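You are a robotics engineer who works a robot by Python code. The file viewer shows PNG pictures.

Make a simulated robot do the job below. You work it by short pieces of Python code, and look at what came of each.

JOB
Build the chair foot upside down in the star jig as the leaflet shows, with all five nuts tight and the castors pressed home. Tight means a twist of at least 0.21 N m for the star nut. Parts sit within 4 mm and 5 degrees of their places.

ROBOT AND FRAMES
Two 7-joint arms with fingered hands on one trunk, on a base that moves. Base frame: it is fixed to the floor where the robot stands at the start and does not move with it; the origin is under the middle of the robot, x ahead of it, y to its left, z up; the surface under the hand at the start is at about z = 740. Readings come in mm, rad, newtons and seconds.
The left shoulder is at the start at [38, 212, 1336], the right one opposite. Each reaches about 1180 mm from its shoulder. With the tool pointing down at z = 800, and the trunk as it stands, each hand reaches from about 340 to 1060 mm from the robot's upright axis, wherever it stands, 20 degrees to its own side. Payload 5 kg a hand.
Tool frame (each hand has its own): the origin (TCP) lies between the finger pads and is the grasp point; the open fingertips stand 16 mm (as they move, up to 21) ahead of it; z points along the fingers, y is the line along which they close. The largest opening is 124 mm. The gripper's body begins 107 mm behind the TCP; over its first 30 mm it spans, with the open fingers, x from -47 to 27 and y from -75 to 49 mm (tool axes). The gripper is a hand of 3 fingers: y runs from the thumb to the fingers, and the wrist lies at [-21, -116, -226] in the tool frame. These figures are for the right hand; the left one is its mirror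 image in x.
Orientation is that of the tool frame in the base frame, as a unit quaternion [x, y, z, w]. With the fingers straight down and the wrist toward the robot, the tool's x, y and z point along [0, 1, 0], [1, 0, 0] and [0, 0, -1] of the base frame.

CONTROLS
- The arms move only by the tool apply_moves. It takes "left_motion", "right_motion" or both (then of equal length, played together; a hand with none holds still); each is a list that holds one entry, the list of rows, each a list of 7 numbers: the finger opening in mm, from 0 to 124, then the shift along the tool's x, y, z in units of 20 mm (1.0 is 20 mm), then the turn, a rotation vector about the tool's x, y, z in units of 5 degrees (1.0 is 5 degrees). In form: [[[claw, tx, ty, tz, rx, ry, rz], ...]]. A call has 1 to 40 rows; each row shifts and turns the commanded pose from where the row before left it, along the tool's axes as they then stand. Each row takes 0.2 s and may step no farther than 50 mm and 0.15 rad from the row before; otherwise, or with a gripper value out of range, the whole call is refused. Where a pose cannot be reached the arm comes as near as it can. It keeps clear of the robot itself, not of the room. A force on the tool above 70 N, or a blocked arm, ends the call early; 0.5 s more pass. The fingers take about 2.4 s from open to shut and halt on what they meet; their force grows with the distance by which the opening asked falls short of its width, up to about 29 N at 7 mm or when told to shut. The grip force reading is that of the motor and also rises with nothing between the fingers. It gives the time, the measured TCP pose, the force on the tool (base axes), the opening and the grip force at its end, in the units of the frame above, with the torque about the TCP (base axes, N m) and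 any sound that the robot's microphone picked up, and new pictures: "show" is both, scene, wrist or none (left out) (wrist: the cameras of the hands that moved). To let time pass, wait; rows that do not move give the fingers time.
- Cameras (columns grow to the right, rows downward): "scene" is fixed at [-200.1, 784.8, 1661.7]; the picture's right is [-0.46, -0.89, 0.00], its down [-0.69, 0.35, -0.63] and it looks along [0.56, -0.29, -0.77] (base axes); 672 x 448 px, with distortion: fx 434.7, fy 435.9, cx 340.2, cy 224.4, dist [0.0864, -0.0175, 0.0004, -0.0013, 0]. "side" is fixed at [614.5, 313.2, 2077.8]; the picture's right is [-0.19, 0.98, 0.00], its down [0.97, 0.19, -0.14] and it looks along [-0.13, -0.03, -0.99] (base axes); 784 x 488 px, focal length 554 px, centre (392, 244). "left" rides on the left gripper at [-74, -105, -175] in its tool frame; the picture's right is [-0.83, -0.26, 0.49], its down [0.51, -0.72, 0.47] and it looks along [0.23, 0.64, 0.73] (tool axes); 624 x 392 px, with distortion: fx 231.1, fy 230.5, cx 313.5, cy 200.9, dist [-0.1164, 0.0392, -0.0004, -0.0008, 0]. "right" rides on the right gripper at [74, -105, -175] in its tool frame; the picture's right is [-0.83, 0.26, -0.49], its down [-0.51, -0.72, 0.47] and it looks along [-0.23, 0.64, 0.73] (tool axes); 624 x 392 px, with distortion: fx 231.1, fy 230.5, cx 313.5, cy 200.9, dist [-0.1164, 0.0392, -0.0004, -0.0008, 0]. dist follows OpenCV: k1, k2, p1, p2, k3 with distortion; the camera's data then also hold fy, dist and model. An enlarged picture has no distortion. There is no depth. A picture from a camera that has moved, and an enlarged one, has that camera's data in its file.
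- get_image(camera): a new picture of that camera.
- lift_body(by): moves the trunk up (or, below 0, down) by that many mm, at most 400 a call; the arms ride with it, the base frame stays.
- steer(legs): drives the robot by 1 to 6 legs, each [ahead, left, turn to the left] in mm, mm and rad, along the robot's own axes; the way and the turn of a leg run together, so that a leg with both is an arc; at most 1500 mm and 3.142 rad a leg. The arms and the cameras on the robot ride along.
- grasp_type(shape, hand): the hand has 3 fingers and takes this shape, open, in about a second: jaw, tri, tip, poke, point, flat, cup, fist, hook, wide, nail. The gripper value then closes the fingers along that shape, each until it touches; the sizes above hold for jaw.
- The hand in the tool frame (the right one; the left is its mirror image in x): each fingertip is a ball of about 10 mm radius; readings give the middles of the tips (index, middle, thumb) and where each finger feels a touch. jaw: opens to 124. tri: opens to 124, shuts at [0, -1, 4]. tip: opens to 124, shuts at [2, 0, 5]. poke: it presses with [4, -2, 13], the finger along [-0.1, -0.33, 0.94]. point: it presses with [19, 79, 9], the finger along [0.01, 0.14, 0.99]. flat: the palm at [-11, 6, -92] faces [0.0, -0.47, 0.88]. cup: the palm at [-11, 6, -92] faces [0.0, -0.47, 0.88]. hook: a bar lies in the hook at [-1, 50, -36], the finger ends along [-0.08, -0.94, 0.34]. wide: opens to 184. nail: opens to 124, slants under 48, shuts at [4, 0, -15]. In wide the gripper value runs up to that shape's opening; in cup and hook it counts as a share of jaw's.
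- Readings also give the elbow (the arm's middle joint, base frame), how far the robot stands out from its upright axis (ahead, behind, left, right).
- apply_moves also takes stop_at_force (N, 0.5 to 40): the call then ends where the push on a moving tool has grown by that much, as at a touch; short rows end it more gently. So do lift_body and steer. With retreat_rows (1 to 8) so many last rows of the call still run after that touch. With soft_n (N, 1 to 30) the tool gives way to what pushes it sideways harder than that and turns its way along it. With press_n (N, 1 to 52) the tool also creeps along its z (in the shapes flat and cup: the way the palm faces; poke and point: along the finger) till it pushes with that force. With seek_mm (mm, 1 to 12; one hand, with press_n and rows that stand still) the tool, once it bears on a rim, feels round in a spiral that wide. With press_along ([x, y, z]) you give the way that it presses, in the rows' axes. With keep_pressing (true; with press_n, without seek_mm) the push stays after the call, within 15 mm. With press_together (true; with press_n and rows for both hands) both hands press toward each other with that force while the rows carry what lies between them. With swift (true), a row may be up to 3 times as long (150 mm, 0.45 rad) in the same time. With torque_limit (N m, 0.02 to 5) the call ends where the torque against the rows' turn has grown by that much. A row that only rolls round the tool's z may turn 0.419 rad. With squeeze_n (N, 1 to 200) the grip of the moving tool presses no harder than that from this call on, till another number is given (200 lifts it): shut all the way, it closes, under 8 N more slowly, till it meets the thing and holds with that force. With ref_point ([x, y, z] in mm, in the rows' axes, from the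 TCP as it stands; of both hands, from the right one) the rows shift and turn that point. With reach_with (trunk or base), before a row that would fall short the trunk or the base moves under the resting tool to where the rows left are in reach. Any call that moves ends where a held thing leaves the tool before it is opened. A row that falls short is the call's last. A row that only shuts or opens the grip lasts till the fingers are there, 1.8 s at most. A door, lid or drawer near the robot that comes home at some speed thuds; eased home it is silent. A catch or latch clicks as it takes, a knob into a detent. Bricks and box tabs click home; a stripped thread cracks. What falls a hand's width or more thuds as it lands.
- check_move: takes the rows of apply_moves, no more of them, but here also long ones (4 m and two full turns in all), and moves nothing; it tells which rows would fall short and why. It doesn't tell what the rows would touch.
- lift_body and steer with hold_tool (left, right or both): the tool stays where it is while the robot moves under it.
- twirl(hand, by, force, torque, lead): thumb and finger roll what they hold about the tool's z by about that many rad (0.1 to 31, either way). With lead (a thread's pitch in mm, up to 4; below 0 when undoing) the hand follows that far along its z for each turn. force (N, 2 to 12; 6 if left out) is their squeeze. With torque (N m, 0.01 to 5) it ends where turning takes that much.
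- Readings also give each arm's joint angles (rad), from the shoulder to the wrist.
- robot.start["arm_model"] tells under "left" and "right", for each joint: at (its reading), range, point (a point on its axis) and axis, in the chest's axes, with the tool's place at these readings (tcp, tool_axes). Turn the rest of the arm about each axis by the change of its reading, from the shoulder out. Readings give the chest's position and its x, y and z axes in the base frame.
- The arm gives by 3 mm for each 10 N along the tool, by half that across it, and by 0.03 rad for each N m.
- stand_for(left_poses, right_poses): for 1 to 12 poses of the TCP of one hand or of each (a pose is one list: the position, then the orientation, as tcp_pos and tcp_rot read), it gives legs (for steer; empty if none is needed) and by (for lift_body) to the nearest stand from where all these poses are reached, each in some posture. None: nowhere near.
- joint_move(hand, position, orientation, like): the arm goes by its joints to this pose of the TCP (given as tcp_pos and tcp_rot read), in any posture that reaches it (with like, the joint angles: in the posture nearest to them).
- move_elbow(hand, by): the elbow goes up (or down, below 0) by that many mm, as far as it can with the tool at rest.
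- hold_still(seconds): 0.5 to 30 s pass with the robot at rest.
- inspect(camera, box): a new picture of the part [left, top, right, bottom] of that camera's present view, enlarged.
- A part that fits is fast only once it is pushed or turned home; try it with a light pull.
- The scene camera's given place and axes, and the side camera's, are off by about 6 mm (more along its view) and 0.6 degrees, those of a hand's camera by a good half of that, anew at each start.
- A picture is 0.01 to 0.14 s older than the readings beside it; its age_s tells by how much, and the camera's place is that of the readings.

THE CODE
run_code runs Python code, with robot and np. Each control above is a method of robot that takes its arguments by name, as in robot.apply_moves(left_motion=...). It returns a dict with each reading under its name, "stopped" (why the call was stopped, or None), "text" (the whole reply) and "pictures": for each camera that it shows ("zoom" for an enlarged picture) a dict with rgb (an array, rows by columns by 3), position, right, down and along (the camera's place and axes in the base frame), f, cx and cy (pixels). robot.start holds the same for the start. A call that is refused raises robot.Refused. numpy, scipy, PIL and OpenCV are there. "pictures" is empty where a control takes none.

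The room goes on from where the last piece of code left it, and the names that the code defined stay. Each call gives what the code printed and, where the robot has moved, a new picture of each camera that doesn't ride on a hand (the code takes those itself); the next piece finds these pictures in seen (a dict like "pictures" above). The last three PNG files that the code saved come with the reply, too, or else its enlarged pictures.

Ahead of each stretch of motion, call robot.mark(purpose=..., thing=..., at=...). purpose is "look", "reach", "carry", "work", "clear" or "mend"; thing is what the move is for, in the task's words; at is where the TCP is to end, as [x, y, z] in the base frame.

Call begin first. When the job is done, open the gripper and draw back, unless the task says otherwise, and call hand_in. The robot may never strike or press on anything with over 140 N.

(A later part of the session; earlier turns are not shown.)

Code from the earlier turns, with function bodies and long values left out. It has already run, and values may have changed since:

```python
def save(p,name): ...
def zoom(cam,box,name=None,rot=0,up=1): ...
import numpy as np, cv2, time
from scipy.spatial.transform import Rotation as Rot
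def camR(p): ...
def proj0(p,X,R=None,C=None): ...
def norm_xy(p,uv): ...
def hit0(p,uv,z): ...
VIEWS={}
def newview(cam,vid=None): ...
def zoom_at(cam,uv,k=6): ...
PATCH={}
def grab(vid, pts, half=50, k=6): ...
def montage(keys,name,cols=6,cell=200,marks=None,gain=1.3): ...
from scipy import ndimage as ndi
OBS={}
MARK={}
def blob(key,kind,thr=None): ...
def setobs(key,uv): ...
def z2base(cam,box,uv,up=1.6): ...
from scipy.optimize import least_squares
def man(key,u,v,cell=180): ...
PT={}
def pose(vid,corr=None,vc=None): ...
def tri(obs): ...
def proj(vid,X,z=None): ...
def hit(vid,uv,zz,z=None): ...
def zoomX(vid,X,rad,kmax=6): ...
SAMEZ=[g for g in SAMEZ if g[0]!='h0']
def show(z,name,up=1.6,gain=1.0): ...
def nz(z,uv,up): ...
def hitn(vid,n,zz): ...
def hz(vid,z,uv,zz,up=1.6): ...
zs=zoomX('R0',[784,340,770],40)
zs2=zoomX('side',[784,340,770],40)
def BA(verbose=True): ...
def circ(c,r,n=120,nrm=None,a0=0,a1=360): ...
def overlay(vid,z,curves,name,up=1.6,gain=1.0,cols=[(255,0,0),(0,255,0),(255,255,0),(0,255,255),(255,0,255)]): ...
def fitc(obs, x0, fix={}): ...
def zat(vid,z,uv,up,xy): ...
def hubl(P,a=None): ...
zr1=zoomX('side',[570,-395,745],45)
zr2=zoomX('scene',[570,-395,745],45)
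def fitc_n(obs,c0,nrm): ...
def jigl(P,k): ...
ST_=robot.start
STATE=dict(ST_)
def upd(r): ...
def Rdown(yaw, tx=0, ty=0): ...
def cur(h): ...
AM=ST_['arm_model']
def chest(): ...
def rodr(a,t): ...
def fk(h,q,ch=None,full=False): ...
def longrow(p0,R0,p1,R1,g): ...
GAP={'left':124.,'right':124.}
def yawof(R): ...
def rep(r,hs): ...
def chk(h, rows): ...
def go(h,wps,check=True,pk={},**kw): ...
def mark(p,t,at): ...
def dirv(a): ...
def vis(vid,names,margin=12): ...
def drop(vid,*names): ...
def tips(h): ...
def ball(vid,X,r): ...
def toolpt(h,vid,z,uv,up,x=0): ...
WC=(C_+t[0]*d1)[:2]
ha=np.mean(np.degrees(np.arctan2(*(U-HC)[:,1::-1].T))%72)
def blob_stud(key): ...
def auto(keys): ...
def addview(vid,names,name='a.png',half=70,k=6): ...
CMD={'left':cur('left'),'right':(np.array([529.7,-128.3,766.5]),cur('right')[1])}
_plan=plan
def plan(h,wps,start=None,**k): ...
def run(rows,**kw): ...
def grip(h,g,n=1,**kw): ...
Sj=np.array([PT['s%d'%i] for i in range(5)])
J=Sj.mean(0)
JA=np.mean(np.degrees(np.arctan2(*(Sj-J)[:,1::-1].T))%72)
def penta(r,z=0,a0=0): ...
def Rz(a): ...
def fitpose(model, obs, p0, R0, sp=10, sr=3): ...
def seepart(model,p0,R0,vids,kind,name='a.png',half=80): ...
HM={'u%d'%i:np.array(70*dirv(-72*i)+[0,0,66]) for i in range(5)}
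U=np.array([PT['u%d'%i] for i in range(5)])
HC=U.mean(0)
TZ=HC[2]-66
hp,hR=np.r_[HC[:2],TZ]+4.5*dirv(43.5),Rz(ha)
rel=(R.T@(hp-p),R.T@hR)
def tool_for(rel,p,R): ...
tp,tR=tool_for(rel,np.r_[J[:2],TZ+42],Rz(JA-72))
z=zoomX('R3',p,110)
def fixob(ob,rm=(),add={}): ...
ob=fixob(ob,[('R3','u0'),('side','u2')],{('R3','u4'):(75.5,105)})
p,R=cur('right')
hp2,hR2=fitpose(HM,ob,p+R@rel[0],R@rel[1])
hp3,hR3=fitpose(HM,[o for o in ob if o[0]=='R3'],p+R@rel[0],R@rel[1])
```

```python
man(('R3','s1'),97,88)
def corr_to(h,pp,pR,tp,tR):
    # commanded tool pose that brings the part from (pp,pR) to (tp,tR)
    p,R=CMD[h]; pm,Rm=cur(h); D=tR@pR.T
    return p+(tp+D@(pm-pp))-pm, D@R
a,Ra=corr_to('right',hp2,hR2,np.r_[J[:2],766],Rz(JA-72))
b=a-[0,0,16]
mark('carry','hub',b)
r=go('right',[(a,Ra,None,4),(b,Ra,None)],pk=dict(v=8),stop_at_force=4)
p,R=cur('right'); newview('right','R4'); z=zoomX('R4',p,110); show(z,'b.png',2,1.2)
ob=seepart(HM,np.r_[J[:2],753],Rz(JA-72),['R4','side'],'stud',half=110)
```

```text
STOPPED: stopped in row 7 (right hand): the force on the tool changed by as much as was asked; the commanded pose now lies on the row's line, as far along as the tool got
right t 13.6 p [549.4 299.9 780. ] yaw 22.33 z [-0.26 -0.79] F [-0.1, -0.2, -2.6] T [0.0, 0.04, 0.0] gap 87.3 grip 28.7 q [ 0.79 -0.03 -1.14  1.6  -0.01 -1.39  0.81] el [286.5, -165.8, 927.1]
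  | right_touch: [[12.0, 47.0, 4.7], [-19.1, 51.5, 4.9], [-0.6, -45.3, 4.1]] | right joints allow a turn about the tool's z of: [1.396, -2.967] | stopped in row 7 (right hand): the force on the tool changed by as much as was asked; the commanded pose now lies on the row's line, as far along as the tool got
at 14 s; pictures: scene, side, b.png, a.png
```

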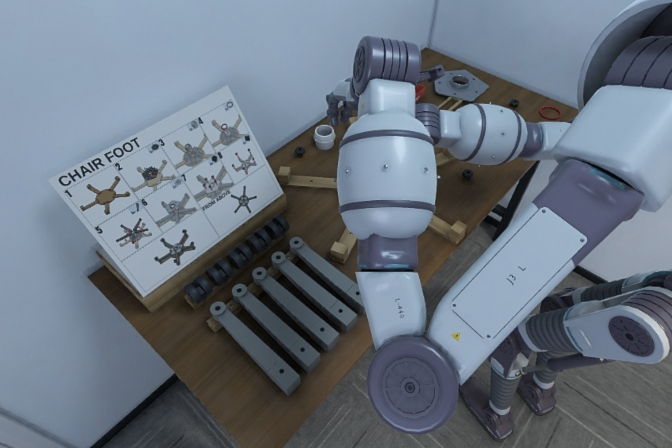

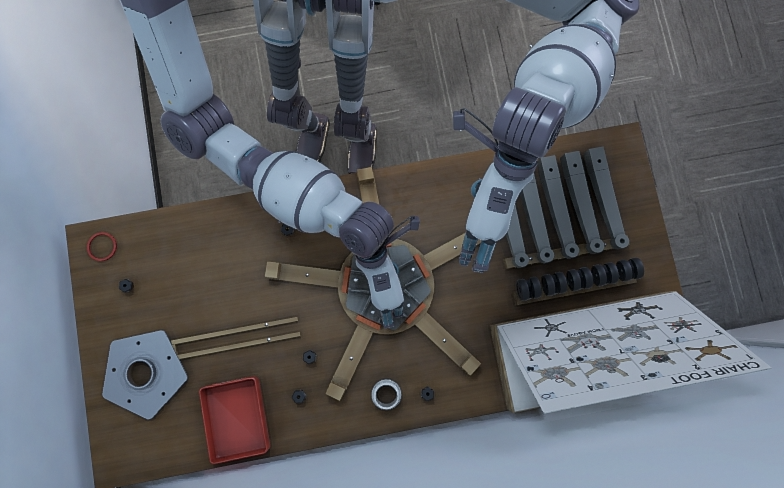

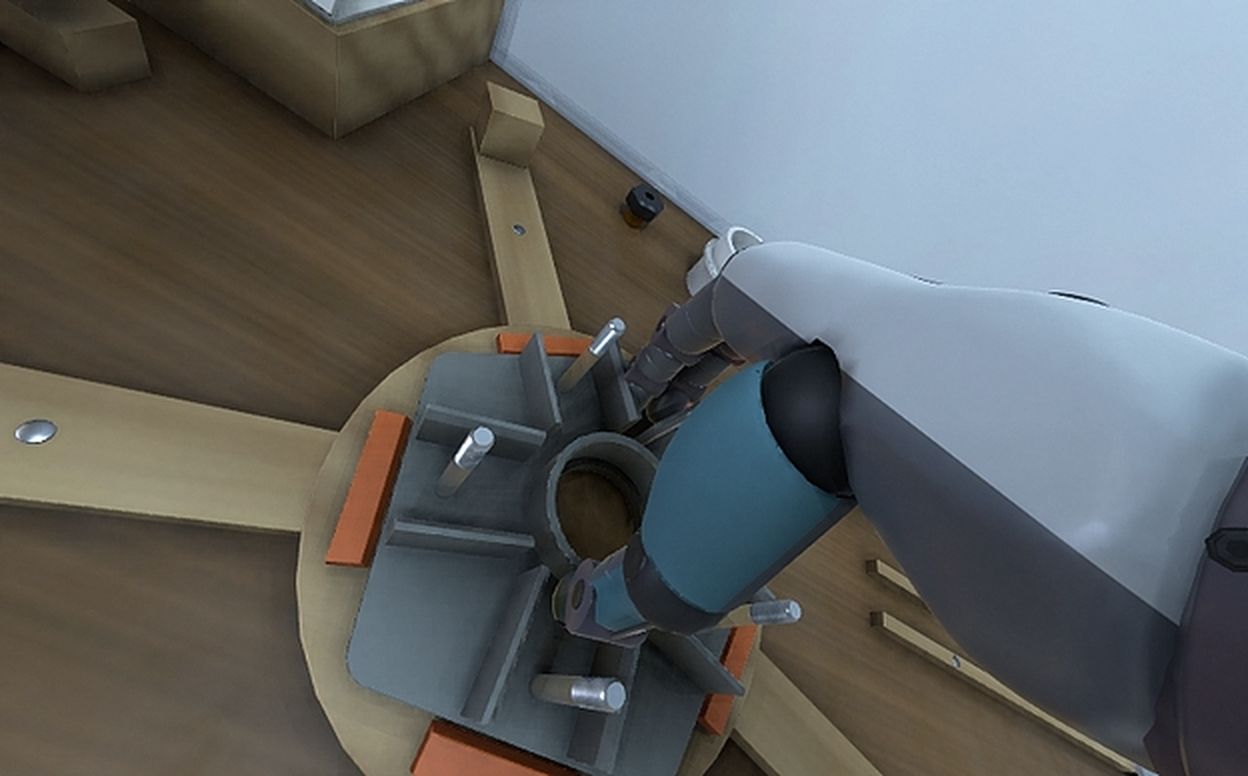

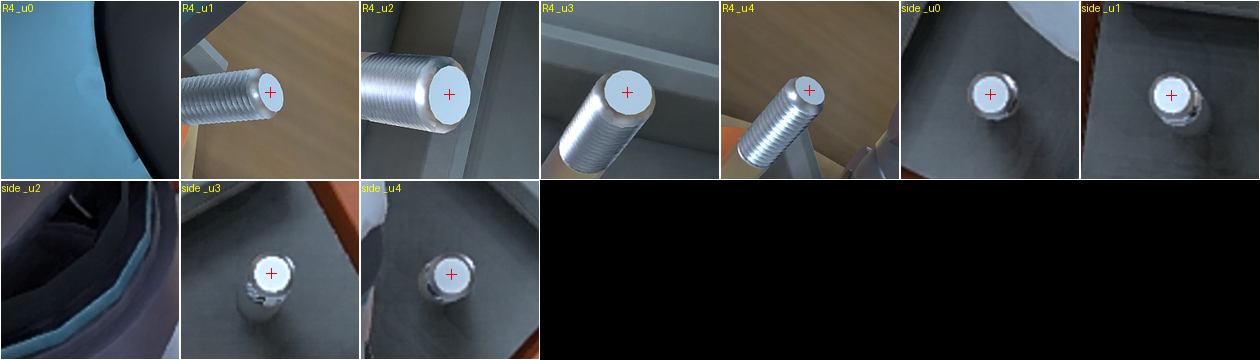

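```python
hp4,hR4=fitpose(HM,ob,np.r_[J[:2],753],Rz(JA-72)); print(hp4,hR4[:,2]*57.3)
def simik(h,q,poses,W=np.ones(7),qn=None,kn=0,sub=3):
    q=np.array(q,float); out=[]; rg=AM[h]['rg']; ch=chest()
    for (pt,Rt,*_) in poses:
        for it in range(sub):
            p,R,P,A=fk(h,q,ch,True); Jm=np.r_[np.cross(A,p-P).T/1000,A.T]
            e=np.r_[(pt-p)/1000,Rot.from_matrix(Rt@R.T).as_rotvec()]
            Wi=np.diag(1/W); Ji=Wi@Jm.T@np.linalg.inv(Jm@Wi@Jm.T+1e-5*np.eye(6)); dq=Ji@e
            if qn is not None: dq+=(np.eye(7)-Ji@Jm)@(kn*(qn-q))
            q=np.clip(q+dq,rg[:,0],rg[:,1])
        p,R,P,A=fk(h,q,ch,True); out.append((q.copy(),P,np.linalg.norm(pt-p)))
    return out
q0=ST_['right_joint angles']; s0=(np.array(ST_['right_tcp_pos']),Rot.from_quat(ST_['right_tcp_rot']).as_matrix())
t1=np.array([529.4,-128.75,850])
_,P1=_plan('right',[(t1+[10,10,45],Rdown(38.4),105),(t1,Rdown(41.4),103)],start=s0)
o=simik('right',q0,P1); print(o[-1][0],o[-1][1][3],'real [0.61 0.86 -0.74 2.18 0.71 -1.09 0.24] 172,-558,1029')
q2=[0.56,0.82,-0.8,2.04,0.68,-0.95,0.13]; s2=(np.array([529.7,-128.,766.7]),Rdown(43.5)); t3=np.array([544.49,298.21,808.7])
_,P3=_plan('right',[(s2[0]+[0,0,85],None,None,50),(t3+[0,0,45],Rdown(23.6),None,50),(t3,None,None)],start=s2,v=36)
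o=simik('right',q2,P3); print(o[-1][0],o[-1][1][3],'real [0.81 -0.02 -1.13 1.66 0.03 -1.43 0.79] 291,-168,927')
```

```text
fit res 2.25 delta [-0.02 -0.28 -0.04 -0.12 -0.13  0.01]
[535.8  292.52 752.96] [-0.13  0.12 57.3 ]
[ 0.62  0.86 -0.74  2.17  0.72 -1.09  0.23] [ 172.02 -558.19 1032.08] real [0.61 0.86 -0.74 2.18 0.71 -1.09 0.24] 172,-558,1029
[ 0.76 -0.04 -1.09  1.66 -0.01 -1.42  0.73] [ 272.93 -159.18  920.82] real [0.81 -0.02 -1.13 1.66 0.03 -1.43 0.79] 291,-168,927
at 14 s; pictures: none, as the robot has not moved
```

```python
TA=21.38; eb=dirv(TA); el=dirv(TA+90); WC3=np.r_[WC,0]
def walld(X): return (np.asarray(X)-WC3)@el, (WC3-np.asarray(X))@eb
def margin(h,q): rg=AM[h]['rg']; m=np.minimum(q-rg[:,0],rg[:,1]-q); return m.min(),int(m.argmin())+1
def simrep(h,poses,q=None,label=''):
    o=simik(h,STATE[h+'_joint angles'] if q is None else q,poses)
    ew=min(walld(x[1][3])[0] for x in o); ww=min(walld(x[1][5])[0] for x in o); wb=min(walld(x[1][5])[1] for x in o); ez=min(x[1][3][2] for x in o); m=min(margin(h,x[0]) for x in o)
    print(label,'side wall: elbow %.0f wrist %.0f; back wall wrist %.0f; elbow zmin %.0f; joint margin %.2f (j%d); err %.1f'%(ew,ww,wb,ez,m[0],m[1],max(x[2] for x in o)),'end q',o[-1][0],'elbow',o[-1][1][3].round())
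    return o[-1][0]
p,R=CMD['right']
RG,e=fitc([('side',zr1,1.6,[(472,400),(620,254),(749,380),(600,527)]),('scene',zr2,1.6,[(445,332),(520,287),(648,365),(575,405)])],[570,-395,748,33]); print(RG)
for y in (20,0,-20,-40,-60):
    _,P=plan('right',[(p+[0,0,110],None,None),([RG[0],RG[1],880],Rdown(y),None),([RG[0],RG[1],756],None,None)]); q=simrep('right',P,label='ring %d'%y)
```

```text
[ 571.77 -397.8   748.55   34.27]
ring 20 side wall: elbow 77 wrist 123; back wall wrist 460; elbow zmin 929; joint margin 0.31 (j4); err 0.0 end q [ 0.35  1.11 -0.51  1.85  0.85 -0.69  0.22] elbow [  83. -632. 1108.]
ring 0 side wall: elbow 101 wrist 164; back wall wrist 460; elbow zmin 929; joint margin 0.29 (j4); err 0.0 end q [ 0.26  1.01 -0.4   1.92  0.5  -0.89  0.68] elbow [  64. -608. 1067.]
ring -20 side wall: elbow 135 wrist 202; back wall wrist 460; elbow zmin 926; joint margin 0.28 (j4); err 0.0 end q [ 0.24  0.88 -0.34  1.96  0.27 -1.14  0.99] elbow [  59. -572. 1020.]
ring -40 side wall: elbow 177 wrist 233; back wall wrist 460; elbow zmin 921; joint margin 0.25 (j6); err 0.0 end q [ 0.27  0.74 -0.32  1.96  0.09 -1.41  1.21] elbow [  68. -527.  975.]
ring -60 side wall: elbow 222 wrist 253; back wall wrist 460; elbow zmin 915; joint margin 0.11 (j6); err 0.0 end q [ 0.32  0.6  -0.29  1.92 -0.05 -1.65  1.4 ] elbow [  87. -474.  937.]
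at 14 s; pictures: none, as the robot has not moved
```

```python
def trib(a): return tri([(v,norm_xy(VIEWS[v]['p'],uv)[0]) for v,uv in a.items()])
LF=np.array([trib(dict(side=a,scene=b)) for a,b in [((499,325),(285,194)),((677,292),(144,298)),((769,369),(50,180)),((545,413),(227,86))]]); print(LF)
def tab(X): X=np.atleast_2d(X); return np.c_[(X-J)@eb,(X-J)@el,X[:,2]]
print(tab(LF)); print(tab(np.array([PT['t0'],PT['t4'],PT['l0']])))
SL,e=fitc([('R0',zs,1.6,[(282,218),(420,136),(617,252),(478,334)]),('side',zs2,1.6,[(530,385),(741,385),(636,277),(636,494)])],[780,340,790,28]); print(SL)
for y in (7.4,-28,-64.6):
    _,P=plan('left',[([SL[0]-60,SL[1]+15,920],Rdown(y),None),([SL[0],SL[1],790],None,None,0),([SL[0],SL[1],870],None,None),([J[0],J[1],870],None,None),([J[0],J[1],800],None,None)]); q=simrep('left',P,label='sleeve %d'%y)
    o=simik('left',STATE['left_joint angles'],P); print(np.array([tab(x[1][3])[0] for x in o[::4]]).round())
```

```text
[[ 577.87  558.93  808.25]
 [ 428.54  950.62  805.2 ]
 [ 572.37 1001.44 1062.44]
 [ 722.58  615.31 1064.85]]
[[ 136.17  232.48  808.25]
 [ 139.9   651.65  805.2 ]
 [ 292.36  646.55 1062.44]
 [ 291.48  232.23 1064.85]]
[[   2.11  320.04  798.5 ]
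 [   2.07  560.13  798.5 ]
 [-198.    320.09  781.47]]
[782.41 340.78 793.42  24.79]
sleeve 7 side wall: elbow 1078 wrist 801; back wall wrist 221; elbow zmin 991; joint margin 0.03 (j4); err 0.0 end q [ 0.24  0.82 -0.37  2.16  0.26 -1.24  0.84] elbow [ 55. 551. 997.]
[[-428.  502. 1073.]
 [-310.  481. 1100.]
 [-226.  365. 1033.]
 [-208.  280.  991.]
 [-243.  343. 1002.]
 [-338.  419. 1007.]]
sleeve -28 side wall: elbow 1090 wrist 854; back wall wrist 173; elbow zmin 1014; joint margin 0.03 (j4); err 0.0 end q [ 0.24  0.92 -0.32  2.07  0.77 -0.96  0.11] elbow [  58.  584. 1034.]
[[-429.  503. 1074.]
 [-315.  492. 1114.]
 [-219.  386. 1059.]
 [-190.  293. 1014.]
 [-231.  368. 1031.]
 [-325.  451. 1048.]]
sleeve -64 side wall: elbow 1056 wrist 869; back wall wrist 101; elbow zmin 1043; joint margin 0.04 (j4); err 0.0 end q [ 0.39  0.94 -0.39  1.9   1.32 -1.06 -0.75] elbow [ 103.  590. 1048.]
[[-429.  503. 1074.]
 [-310.  500. 1131.]
 [-189.  371. 1076.]
 [-145.  258. 1043.]
 [-191.  344. 1049.]
 [-284.  440. 1062.]]
at 14 s; pictures: none, as the robot has not moved
```

```python
p,R=CMD['right']
mark('clear','hub',p+[0,0,70])
r=grip('right',102); print(STATE['right_fingertips'])
r=go('right',[(p+[0,0,62],Rdown(yawof(R)),None)],pk=dict(v=22))
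p,R=CMD['right']
ringT=np.array([RG[0],RG[1],800.]); slT=np.array([SL[0],SL[1],835.])
rr,PR=plan('right',[(p+[0,-30,50],None,None),(ringT+[0,40,80],Rdown(-36),84),(ringT,Rdown(-40),84)])
rl,PL=plan('left',[(slT+[-50,15,70],Rdown(7.4),80),(slT,Rdown(7.4),74)])
rl=[[GAP['left'],0,0,0,0,0,0]]*4+rl
print(chk('right',rr),chk('left',rl),len(rr),len(rl)); simrep('right',PR)
mark('reach','sleeve',slT)
r=run({'left':rl,'right':rr})
newview('right','R5'); newview('left','L1')
addview('R5',['n1','h0','h1','h2','h3','h4','r1','r2','n3','n4','s4','n2'],'a.png')
addview('L1',['n5','n3','n4','s3','s4','r1','r2','n2','h0','h1','h4','h3','s2'],'b.png')
p,R=cur('left'); show(zoomX('L1',p,70),'c.png',2)
```

```text
right t 15.0 p [549.3 299.9 779.9] yaw 22.33 z [-0.26 -0.79] F [0.8, 0.2, -0.1] T [0.0, -0.01, 0.02] gap 105.0 grip 0.0 q [ 0.79 -0.03 -1.14  1.6  -0.01 -1.39  0.81] el [286.5, -165.8, 927.1]
  | left_mean force: [-0.04, 0.02, 0.25] | right_mean force: [-0.05, -0.26, -0.35] | right_touch: [-, [-22.6, 56.1, 4.9], -] | right joints allow a turn about the tool's z of: [1.396, -2.967]
[[8.4, 61.3, 4.5], [-15.0, 61.7, 4.8], [0.4, -62.0, 3.8]]
right t 16.4 p [548.4 299.4 838.5] yaw 22.43 z [ 0.25 -0.03] F [0.2, 0.2, 0.4] T [0.03, 0.0, 0.0] gap 104.1 grip 0.1 q [ 0.87 -0.02 -1.16  1.69  0.07 -1.49  0.84] el [313.6, -172.8, 948.0]
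  | right joints allow a turn about the tool's z of: [1.222, -3.84]
every row is in reach every row is in reach 20 17
 side wall: elbow 154 wrist 233; back wall wrist 464; elbow zmin 936; joint margin 0.28 (j6); err 0.0 end q [ 0.34  0.86 -0.39  2.03  0.19 -1.47  1.3 ] elbow [  88. -566. 1016.]
left t 20.8 p [782.3 341.1 836.2] yaw 7.22 z [0.08 0.09] F [0.3, -0.2, 0.8] T [-0.01, 0.03, -0.01] gap 75.1 grip 0.1 q [ 0.75  0.62 -0.41  1.59  0.43 -1.21  0.5 ] el [245.5, 474.3, 993.0]
right t 20.8 p [ 570.8 -398.2  798.9] yaw -39.95 z [-0.16 -0.2 ] F [-0.3, -0.7, -0.2] T [-0.01, 0.03, 0.0] gap 85.4 grip 0.0 q [ 0.34  0.87 -0.39  2.04  0.19 -1.47  1.3 ] el [89.3, -566.5, 1016.6]
  | left joints allow a turn about the tool's z of: [3.142, -3.142] | right joints allow a turn about the tool's z of: [3.491, -4.363]
none ('L1', 'n5')
at 21 s; pictures: scene, side, a.png, b.png, c.png
```

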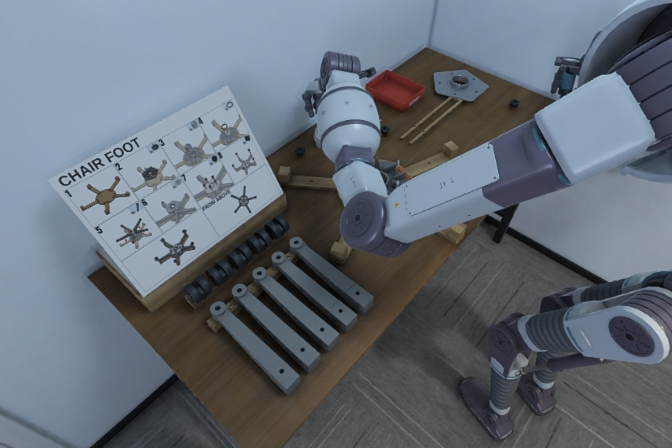

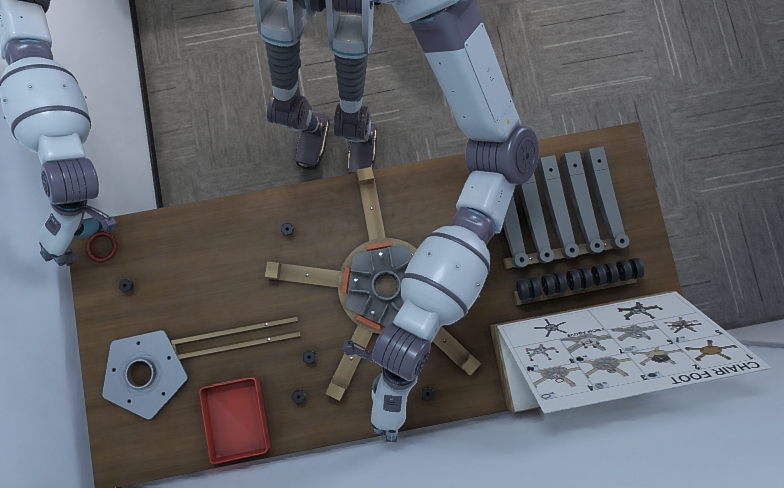

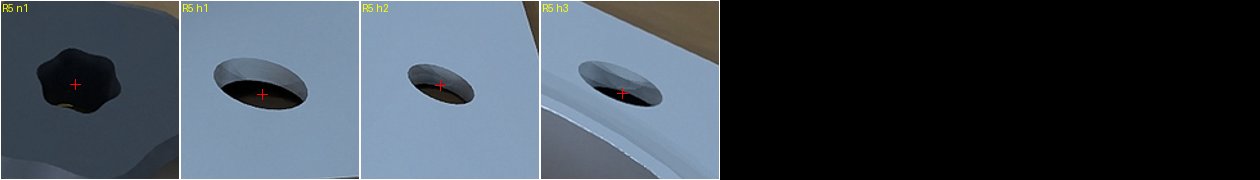

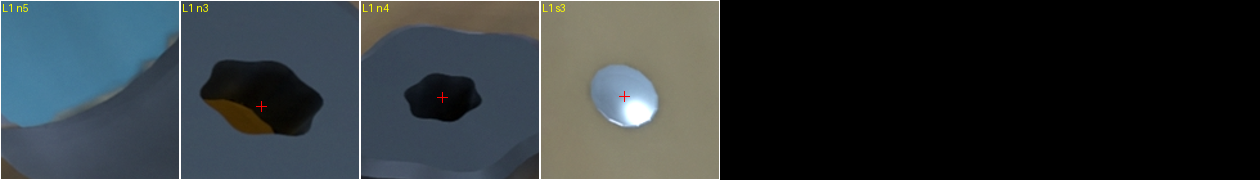

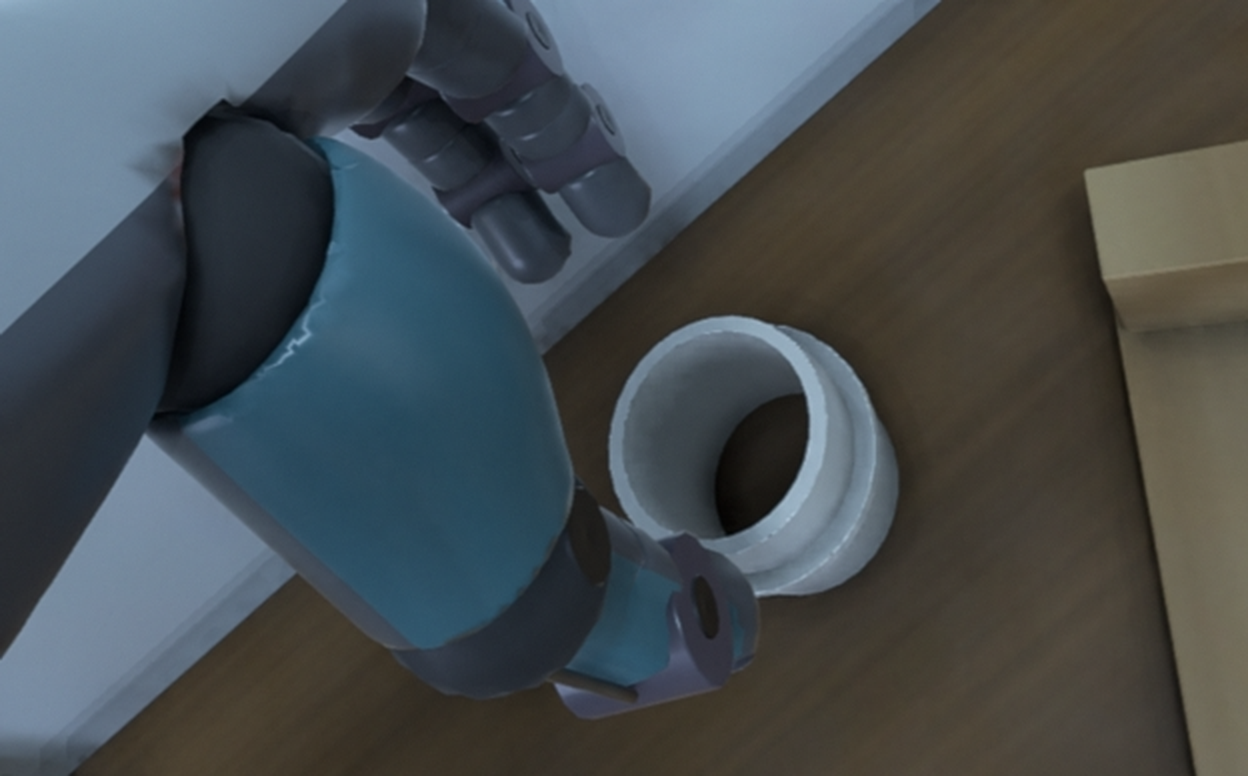

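```python
man(('R5','n1'),78.5,80); man(('R5','h1'),80.5,83.5); man(('R5','h2'),81,83.5); man(('R5','h3'),80.5,83); man(('L1','n3'),81,97.5)
BA(verbose=['s0','s3','n1','n3','t0'])
def refresh():
    global J,JA,SL,RG
    Sj=np.array([PT['s%d'%i] for i in range(5)]); J=Sj.mean(0); JA=np.mean(np.degrees(np.arctan2(*(Sj-J)[:,1::-1].T))%72)
    SL,e=fitc([('R0',zs,1.6,[(282,218),(420,136),(617,252),(478,334)]),('side',zs2,1.6,[(530,385),(741,385),(636,277),(636,494)])],[780,340,790,28])
    RG,e=fitc([('side',zr1,1.6,[(472,400),(620,254),(749,380),(600,527)]),('scene',zr2,1.6,[(445,332),(520,287),(648,365),(575,405)])],[570,-395,748,33]); print(J,JA,SL,RG)
refresh()
overlay('L1',zoomX('L1',cur('left')[0]-[0,0,20],55),[circ(SL[:3],24.75),circ(SL[:3],28.7)]+[ball('L1',X,10) for X in tips('left')],'a.png',2)
zrg=zoomX('R5',cur('right')[0]-[0,0,25],65)
overlay('R5',zrg,[circ(RG[:3],34.3),circ(RG[:3],29.6)]+[ball('R5',X,10) for X in tips('right')],'b.png',2)
print(STATE['left_fingertips'],STATE['right_fingertips'])
```

```text
rms mm 0.075 cost 47.2 n 113
worst [(('scene', 'u0'), [0.3, -0.2]), (('scene', 'u1'), [0.1, -0.3]), (('scene', 'n2'), [0.0, 0.3]), (('L0', 's3'), [-0.2, -0.1])]
scene [-3.46 -0.94 -6.29 -3.16  0.31 -2.92]
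side [-3.39  8.04  3.9  -1.73 -1.64  2.91]
left [ 5.09 -3.57 -3.16  2.32 -4.56 -6.3 ]
right [ 1.25 -1.48  3.17  0.19  0.36 10.61]
L0 [-0.01 -1.13 -0.07 -0.03  0.05  0.05]
L1 [ 0.73  0.63 -0.38  0.1  -0.21 -0.09]
R0 [ 0.14 -1.32 -0.13 -0.49  0.15  0.5 ]
R1 [-0.13 -0.28 -0.85 -0.1   0.31 -0.6 ]
R2 [ 0.36  0.85  0.85  0.5  -0.57  0.51]
R3 [ 0.12 -0.05  0.5  -0.06  0.01 -0.39]
R5 [-0.31  0.6   0.08  0.16  0.11  0.05]
n1 [ 652.93 -309.26  768.96] [0.56 0.53 1.98]
n3 [733.93 149.17 768.94] [0.62 0.6  1.97]
s0 [359.96 223.05 752.28] [0.64 0.58 1.97]
s3 [720.76 244.5  752.28] [0.66 0.62 1.98]
t0 [422.13 591.13 797.94] [0.88 0.66 1.98]
[536.89 292.39 752.27] 57.38668234042134 [783.42 340.43 792.79  24.8 ] [ 572.95 -398.14  747.65   34.26]
[[-7.6, 46.1, 4.2], [15.4, 47.6, 4.5], [0.6, -47.7, 4.5]] [[8.1, 51.1, 4.3], [-15.6, 52.0, 5.3], [-0.1, -53.2, 3.9]]
at 21 s; pictures: a.png, b.png
```

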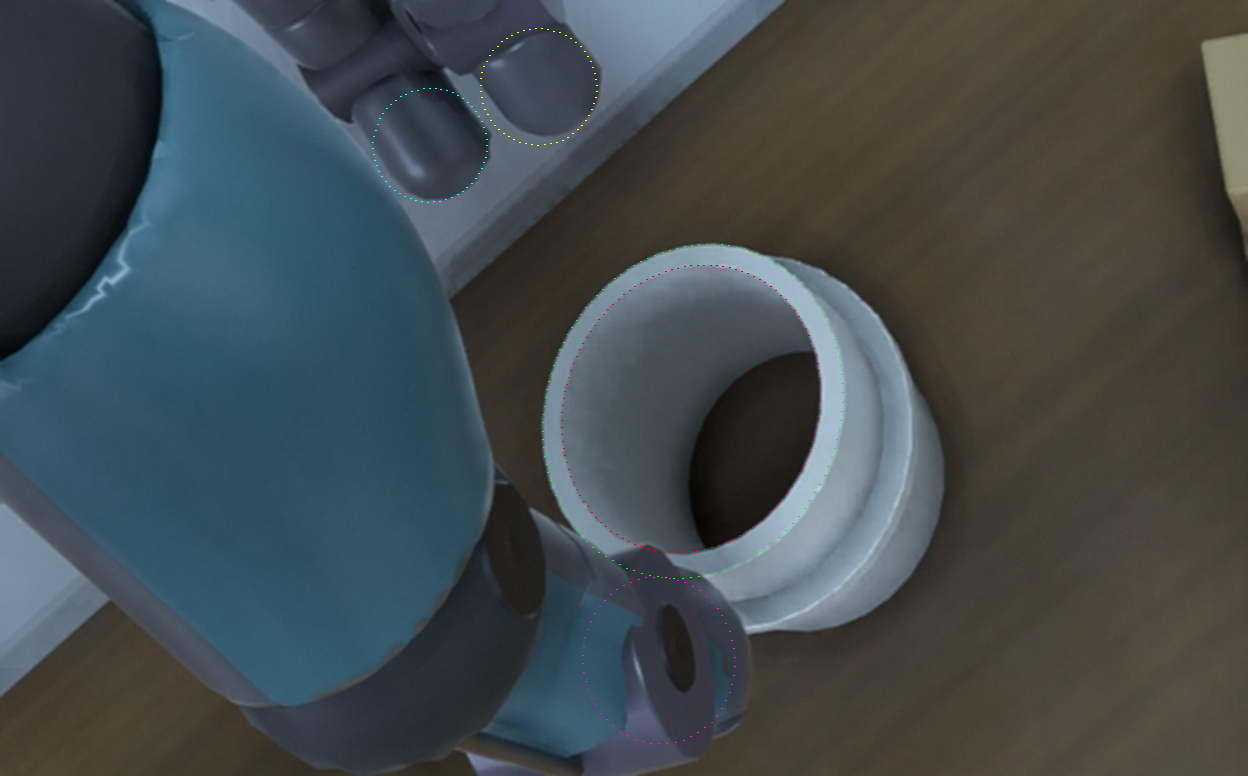

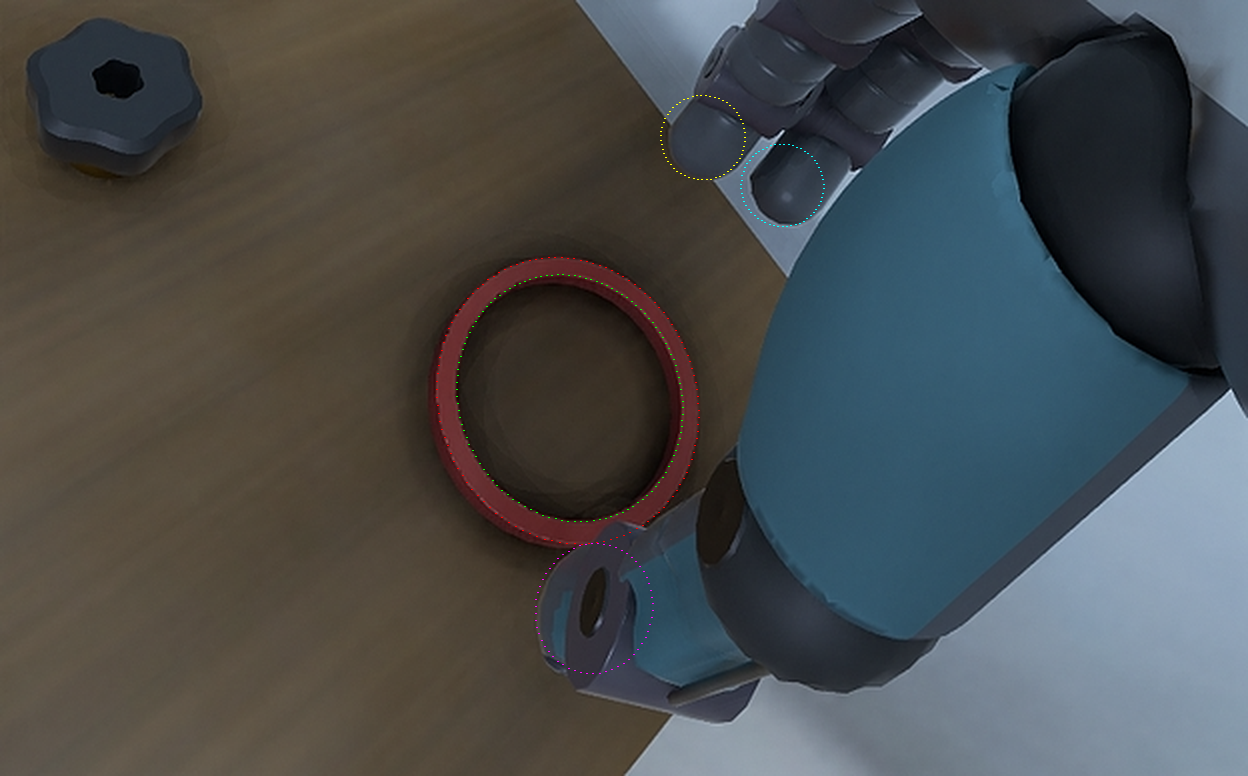

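```python
RL=Rdown(7.4); tl=np.array([SL[0],SL[1],791.3])-RL@np.array([3,0.5,0])
RR=Rdown(-40); tr=np.array([RG[0],RG[1],759.])-RR@np.array([-3,0.3,0])
def adj(h,p,R=None):
    # aim so that the measured pose comes to p (the arm's standing offset is taken out)
    return np.array(p)+(CMD[h][0]-cur(h)[0])*np.array([1,1,0.5])*0.5
rl,_=plan('left',[(tl,RL,70)],v=16); rr,_=plan('right',[(tr,RR,80)],v=16)
mark('reach','sleeve',tl)
r=run({'left':rl,'right':rr})
r=grip('left',46,squeeze_n=20); print(STATE['left_fingertips'])
```

```text
left t 22.2 p [781.9 337.5 791.5] yaw 7.22 z [0.08 0.09] F [-0.2, -0.7, 0.0] T [0.02, -0.02, 0.04] gap 69.7 grip 0.0 q [ 0.72  0.59 -0.43  1.52  0.4  -1.14  0.5 ] el [236.8, 464.0, 981.0]
right t 22.2 p [ 574.3 -394.6  760.4] yaw -39.95 z [-0.06 -0.15] F [0.6, 0.7, 0.2] T [0.01, 0.04, -0.01] gap 81.3 grip 0.1 q [ 0.33  0.82 -0.42  1.97  0.14 -1.41  1.31] el [85.9, -550.7, 1000.8]
  | left joints allow a turn about the tool's z of: [2.443, -2.967] | right joints allow a turn about the tool's z of: [0.873, -4.363]
left t 23.7 p [781.9 337.6 791.3] yaw 7.22 z [-0.01  0.16] F [0.7, -0.5, -0.1] T [0.0, 0.01, 0.02] gap 49.1 grip 15.6 q [ 0.72  0.59 -0.43  1.52  0.4  -1.14  0.5 ] el [236.8, 464.0, 981.0]
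  | left_mean force: [-0.07, 0.09, 0.12] | left_touch: [[-7.7, 28.2, 5.6], [11.7, 28.0, 5.5], [-0.9, -26.9, 2.8]] | right_mean force: [-0.11, 0.08, 0.15] | left joints allow a turn about the tool's z of: [2.443, -2.967]
[[-9.3, 34.8, 5.2], [16.3, 35.0, 4.6], [0.1, -34.5, 2.8]]
at 24 s; pictures: scene, side
```

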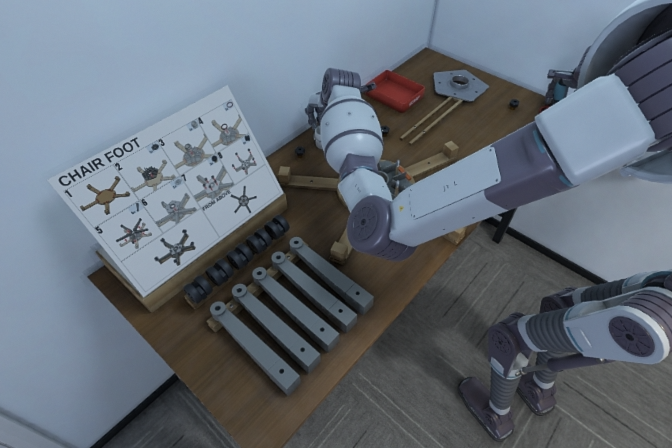

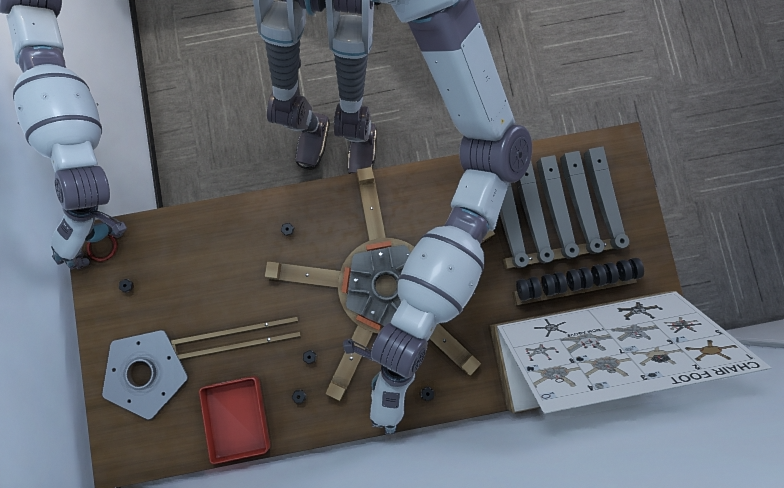

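```python
HUB=np.array([J[0],J[1]-0.2,J[2]])
p,R=cur('left'); relS=R.T@(np.array([SL[0],SL[1],SL[2]-52])-p); print(relS)
tp=np.array([HUB[0],HUB[1],HUB[2]+41])-RL@relS
p=CMD['left'][0]
mark('carry','sleeve',tp)
r=go('left',[(p+[0,0,105],None,None,50),(tp+[0,0,55],None,None,30),(tp,None,None)],pk=dict(v=38))
newview('left','L2'); p,R=cur('left'); sp=p+R@relS; sR=R@RL.T
zs3=zoomX('L2',p-[0,0,25],62)
overlay('L2',zs3,[circ(sp+sR@[0,0,52],24.75,nrm=sR[:,2]),circ(sp+sR@[0,0,33.5],33.6,nrm=sR[:,2]),circ(sp,28.7,nrm=sR[:,2]),circ(HUB+[0,0,30],29.6),circ(HUB+[0,0,30],34)],'a.png',2,1.2)
for i in range(5): PT['v%d'%i]=HUB+70*dirv(JA-72-72*i)+[0,0,66]
SAMEZ.append(['v%d'%i for i in range(5)])
addview('L2',['s0','s3','s4','s2','n2','n3','n4','r1','r2','v0','v1','v2','v3','v4'],'b.png',half=90)
```

```text
[ 2.47  1.85 50.52]
left t 26.9 p [536.2 290.  843. ] yaw 7.22 z [-0.01  0.16] F [0.4, -0.8, -0.2] T [0.02, -0.01, 0.02] gap 48.5 grip 9.7 q [ 0.25  0.79 -0.3   2.23  0.3  -1.35  0.78] el [59.0, 539.8, 987.5]
  | left_touch: [[-8.1, 27.2, 5.5], [11.9, 27.0, 5.4], [-0.3, -27.3, 4.2]] | left joints allow a turn about the tool's z of: [4.189, -1.92]
none ('L2', 's2')
none ('L2', 'v4')
at 27 s; pictures: scene, side, a.png, b.png
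```

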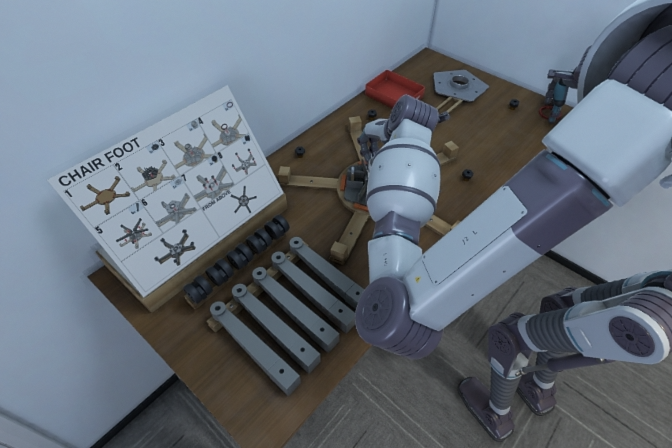

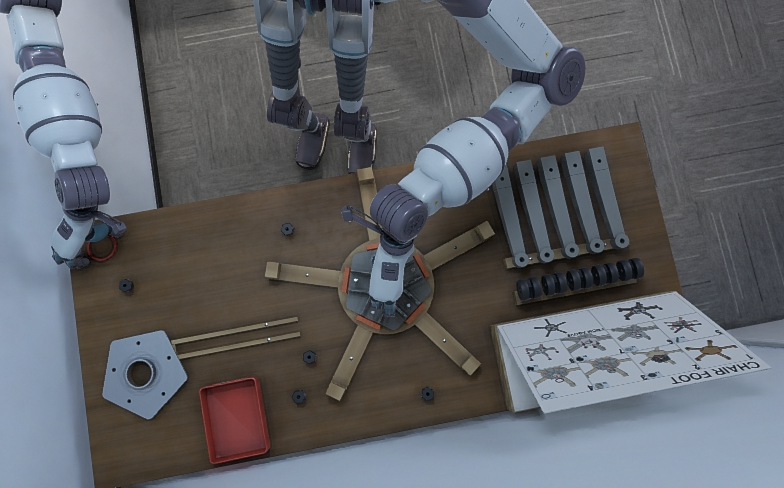

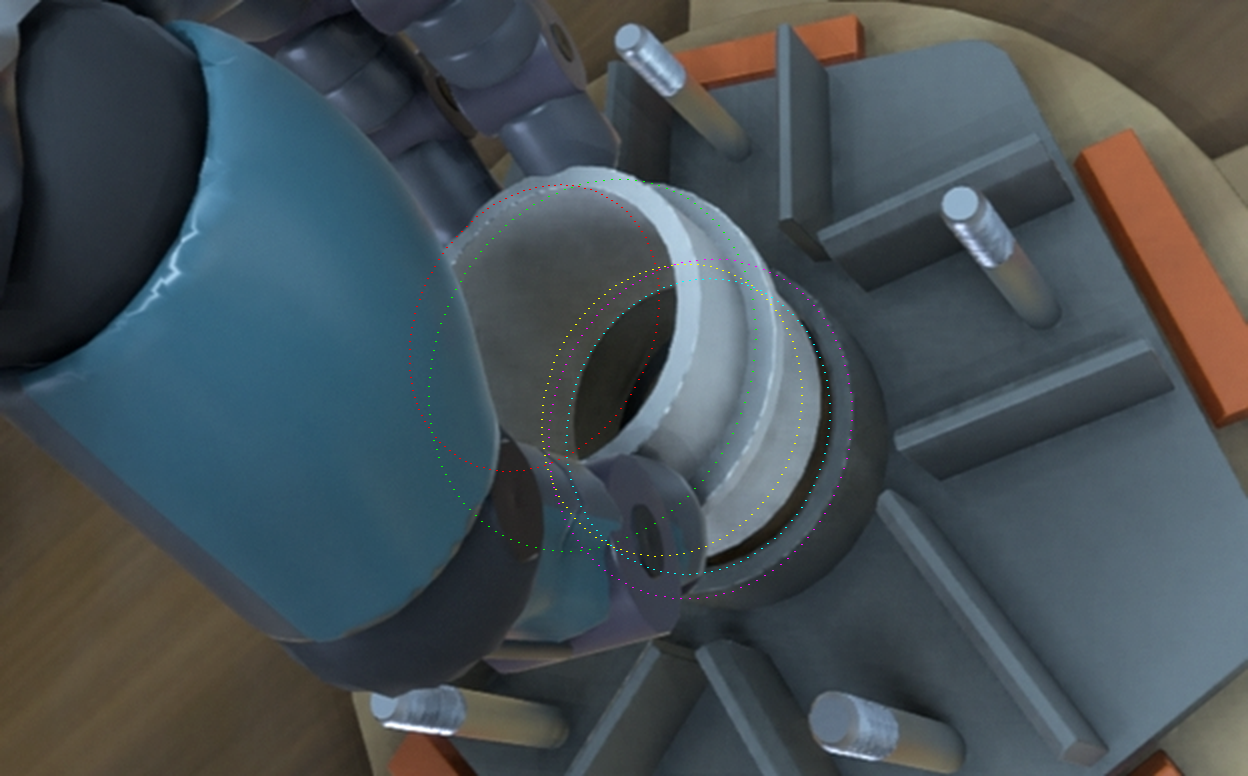

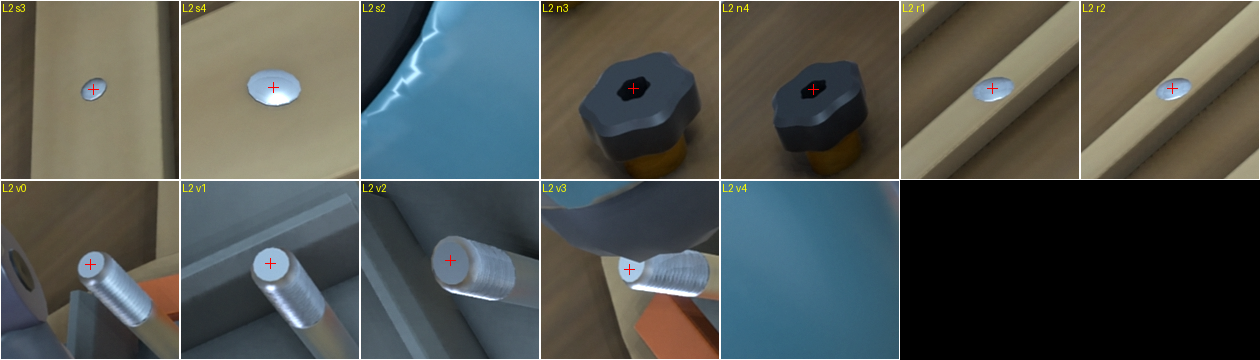

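```python
drop('L2','v3')
K=grab('side',vis('side',['v0','v1','v2','v3','v4']),half=40); auto(K); montage(K,'b.png',cols=7,cell=180,marks=MARK)
def fitaxi(obs,p0,n0,sp=6,sr=4):
    # obs: (vid,zoom,up,zloc,r,pts)
    def un(x): n=np.array(n0)+np.r_[np.radians(x[3:5]),0]; return p0+x[:3],n/np.linalg.norm(n)
    def res(x):
        p,n=un(x); o=[]
        for vid,z,up,zl,r,pts in obs:
            R,C=pose(vid); c=p+n*zl
            for uv in pts:
                d=R@np.r_[nz(z,uv,up),1]; P=C+d*((c-C)@n)/(d@n); o.append((np.linalg.norm(P-c)-r)/0.2)
        return np.r_[o,x[:3]/sp,x[3:]/sr]
    s=least_squares(res,np.zeros(5),loss='soft_l1'); p,n=un(s.x); cov=np.linalg.inv(s.jac.T@s.jac)
    print('res',(np.abs(s.fun[:-5]).max()*0.2).round(2),'p',p,'tilt',n[:2]*57.3,'sd',np.sqrt(np.diag(cov))); return p,n
def snap(vid,z,up,c,n,r,pts,w=4):
    # move clicked points to the strongest edge along the circle's normal
    g=cv2.GaussianBlur(z['rgb'].astype(np.float32),(0,0),0.8); uv=proj(vid,circ(c,r,720,n),z); out=[]
    for q in pts:
        q=(np.array(q)+0.5)/up; i=np.argmin(np.linalg.norm(uv-q,axis=1)); t=uv[(i+2)%719]-uv[(i-2)%719]; t/=np.linalg.norm(t); nn=np.array([t[1],-t[0]]); s=np.arange(-w/up-1,w/up+1.01,0.25)
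        prof=np.mean([[ndi.map_coordinates(g[...,k],((q+b*t-0.5)[:,None]+nn[:,None]*s)[::-1],order=1) for k in range(3)] for b in(-1.5,0,1.5)],0)
        gr=np.linalg.norm(np.gradient(prof,axis=1),axis=0); j=4+np.argmax(gr[4:-4]); out.append((q+nn*s[j])*up-0.5)
    return out
so=[(52,24.75,[(677,290),(660,390),(600,190),(640,215),(620,432)]),(52,28.7,[(699,280),(665,415),(600,167),(650,195)]),(0,28.7,[(820,400),(780,510),(730,545),(800,320)]),(0,24.75,[(576,400),(610,325),(665,291)])]
ob=[('L2',zs3,2,zl,r,snap('L2',zs3,2,sp+sR@[0,0,zl],sR[:,2],r,pts,6)) for zl,r,pts in so]
sp2,sn=fitaxi(ob,sp,sR[:,2])
overlay('L2',zs3,[circ(sp2+sn*52,24.75,nrm=sn),circ(sp2+sn*52,28.7,nrm=sn),circ(sp2+sn*33.5,33.6,nrm=sn),circ(sp2,28.7,nrm=sn),circ(sp2,24.75,nrm=sn)],'a.png',2,1.2)
print(STATE['left_fingertips'])
```

```text
none ('side', 'v2')
res 0.21 p [536.18 289.53 792.3 ] tilt [0.08 0.17] sd [0.32 0.25 0.64 0.16 0.17]
[[-8.9, 34.2, 4.8], [16.3, 35.0, 4.6], [0.9, -36.0, 2.8]]
at 27 s; pictures: b.png, a.png
```

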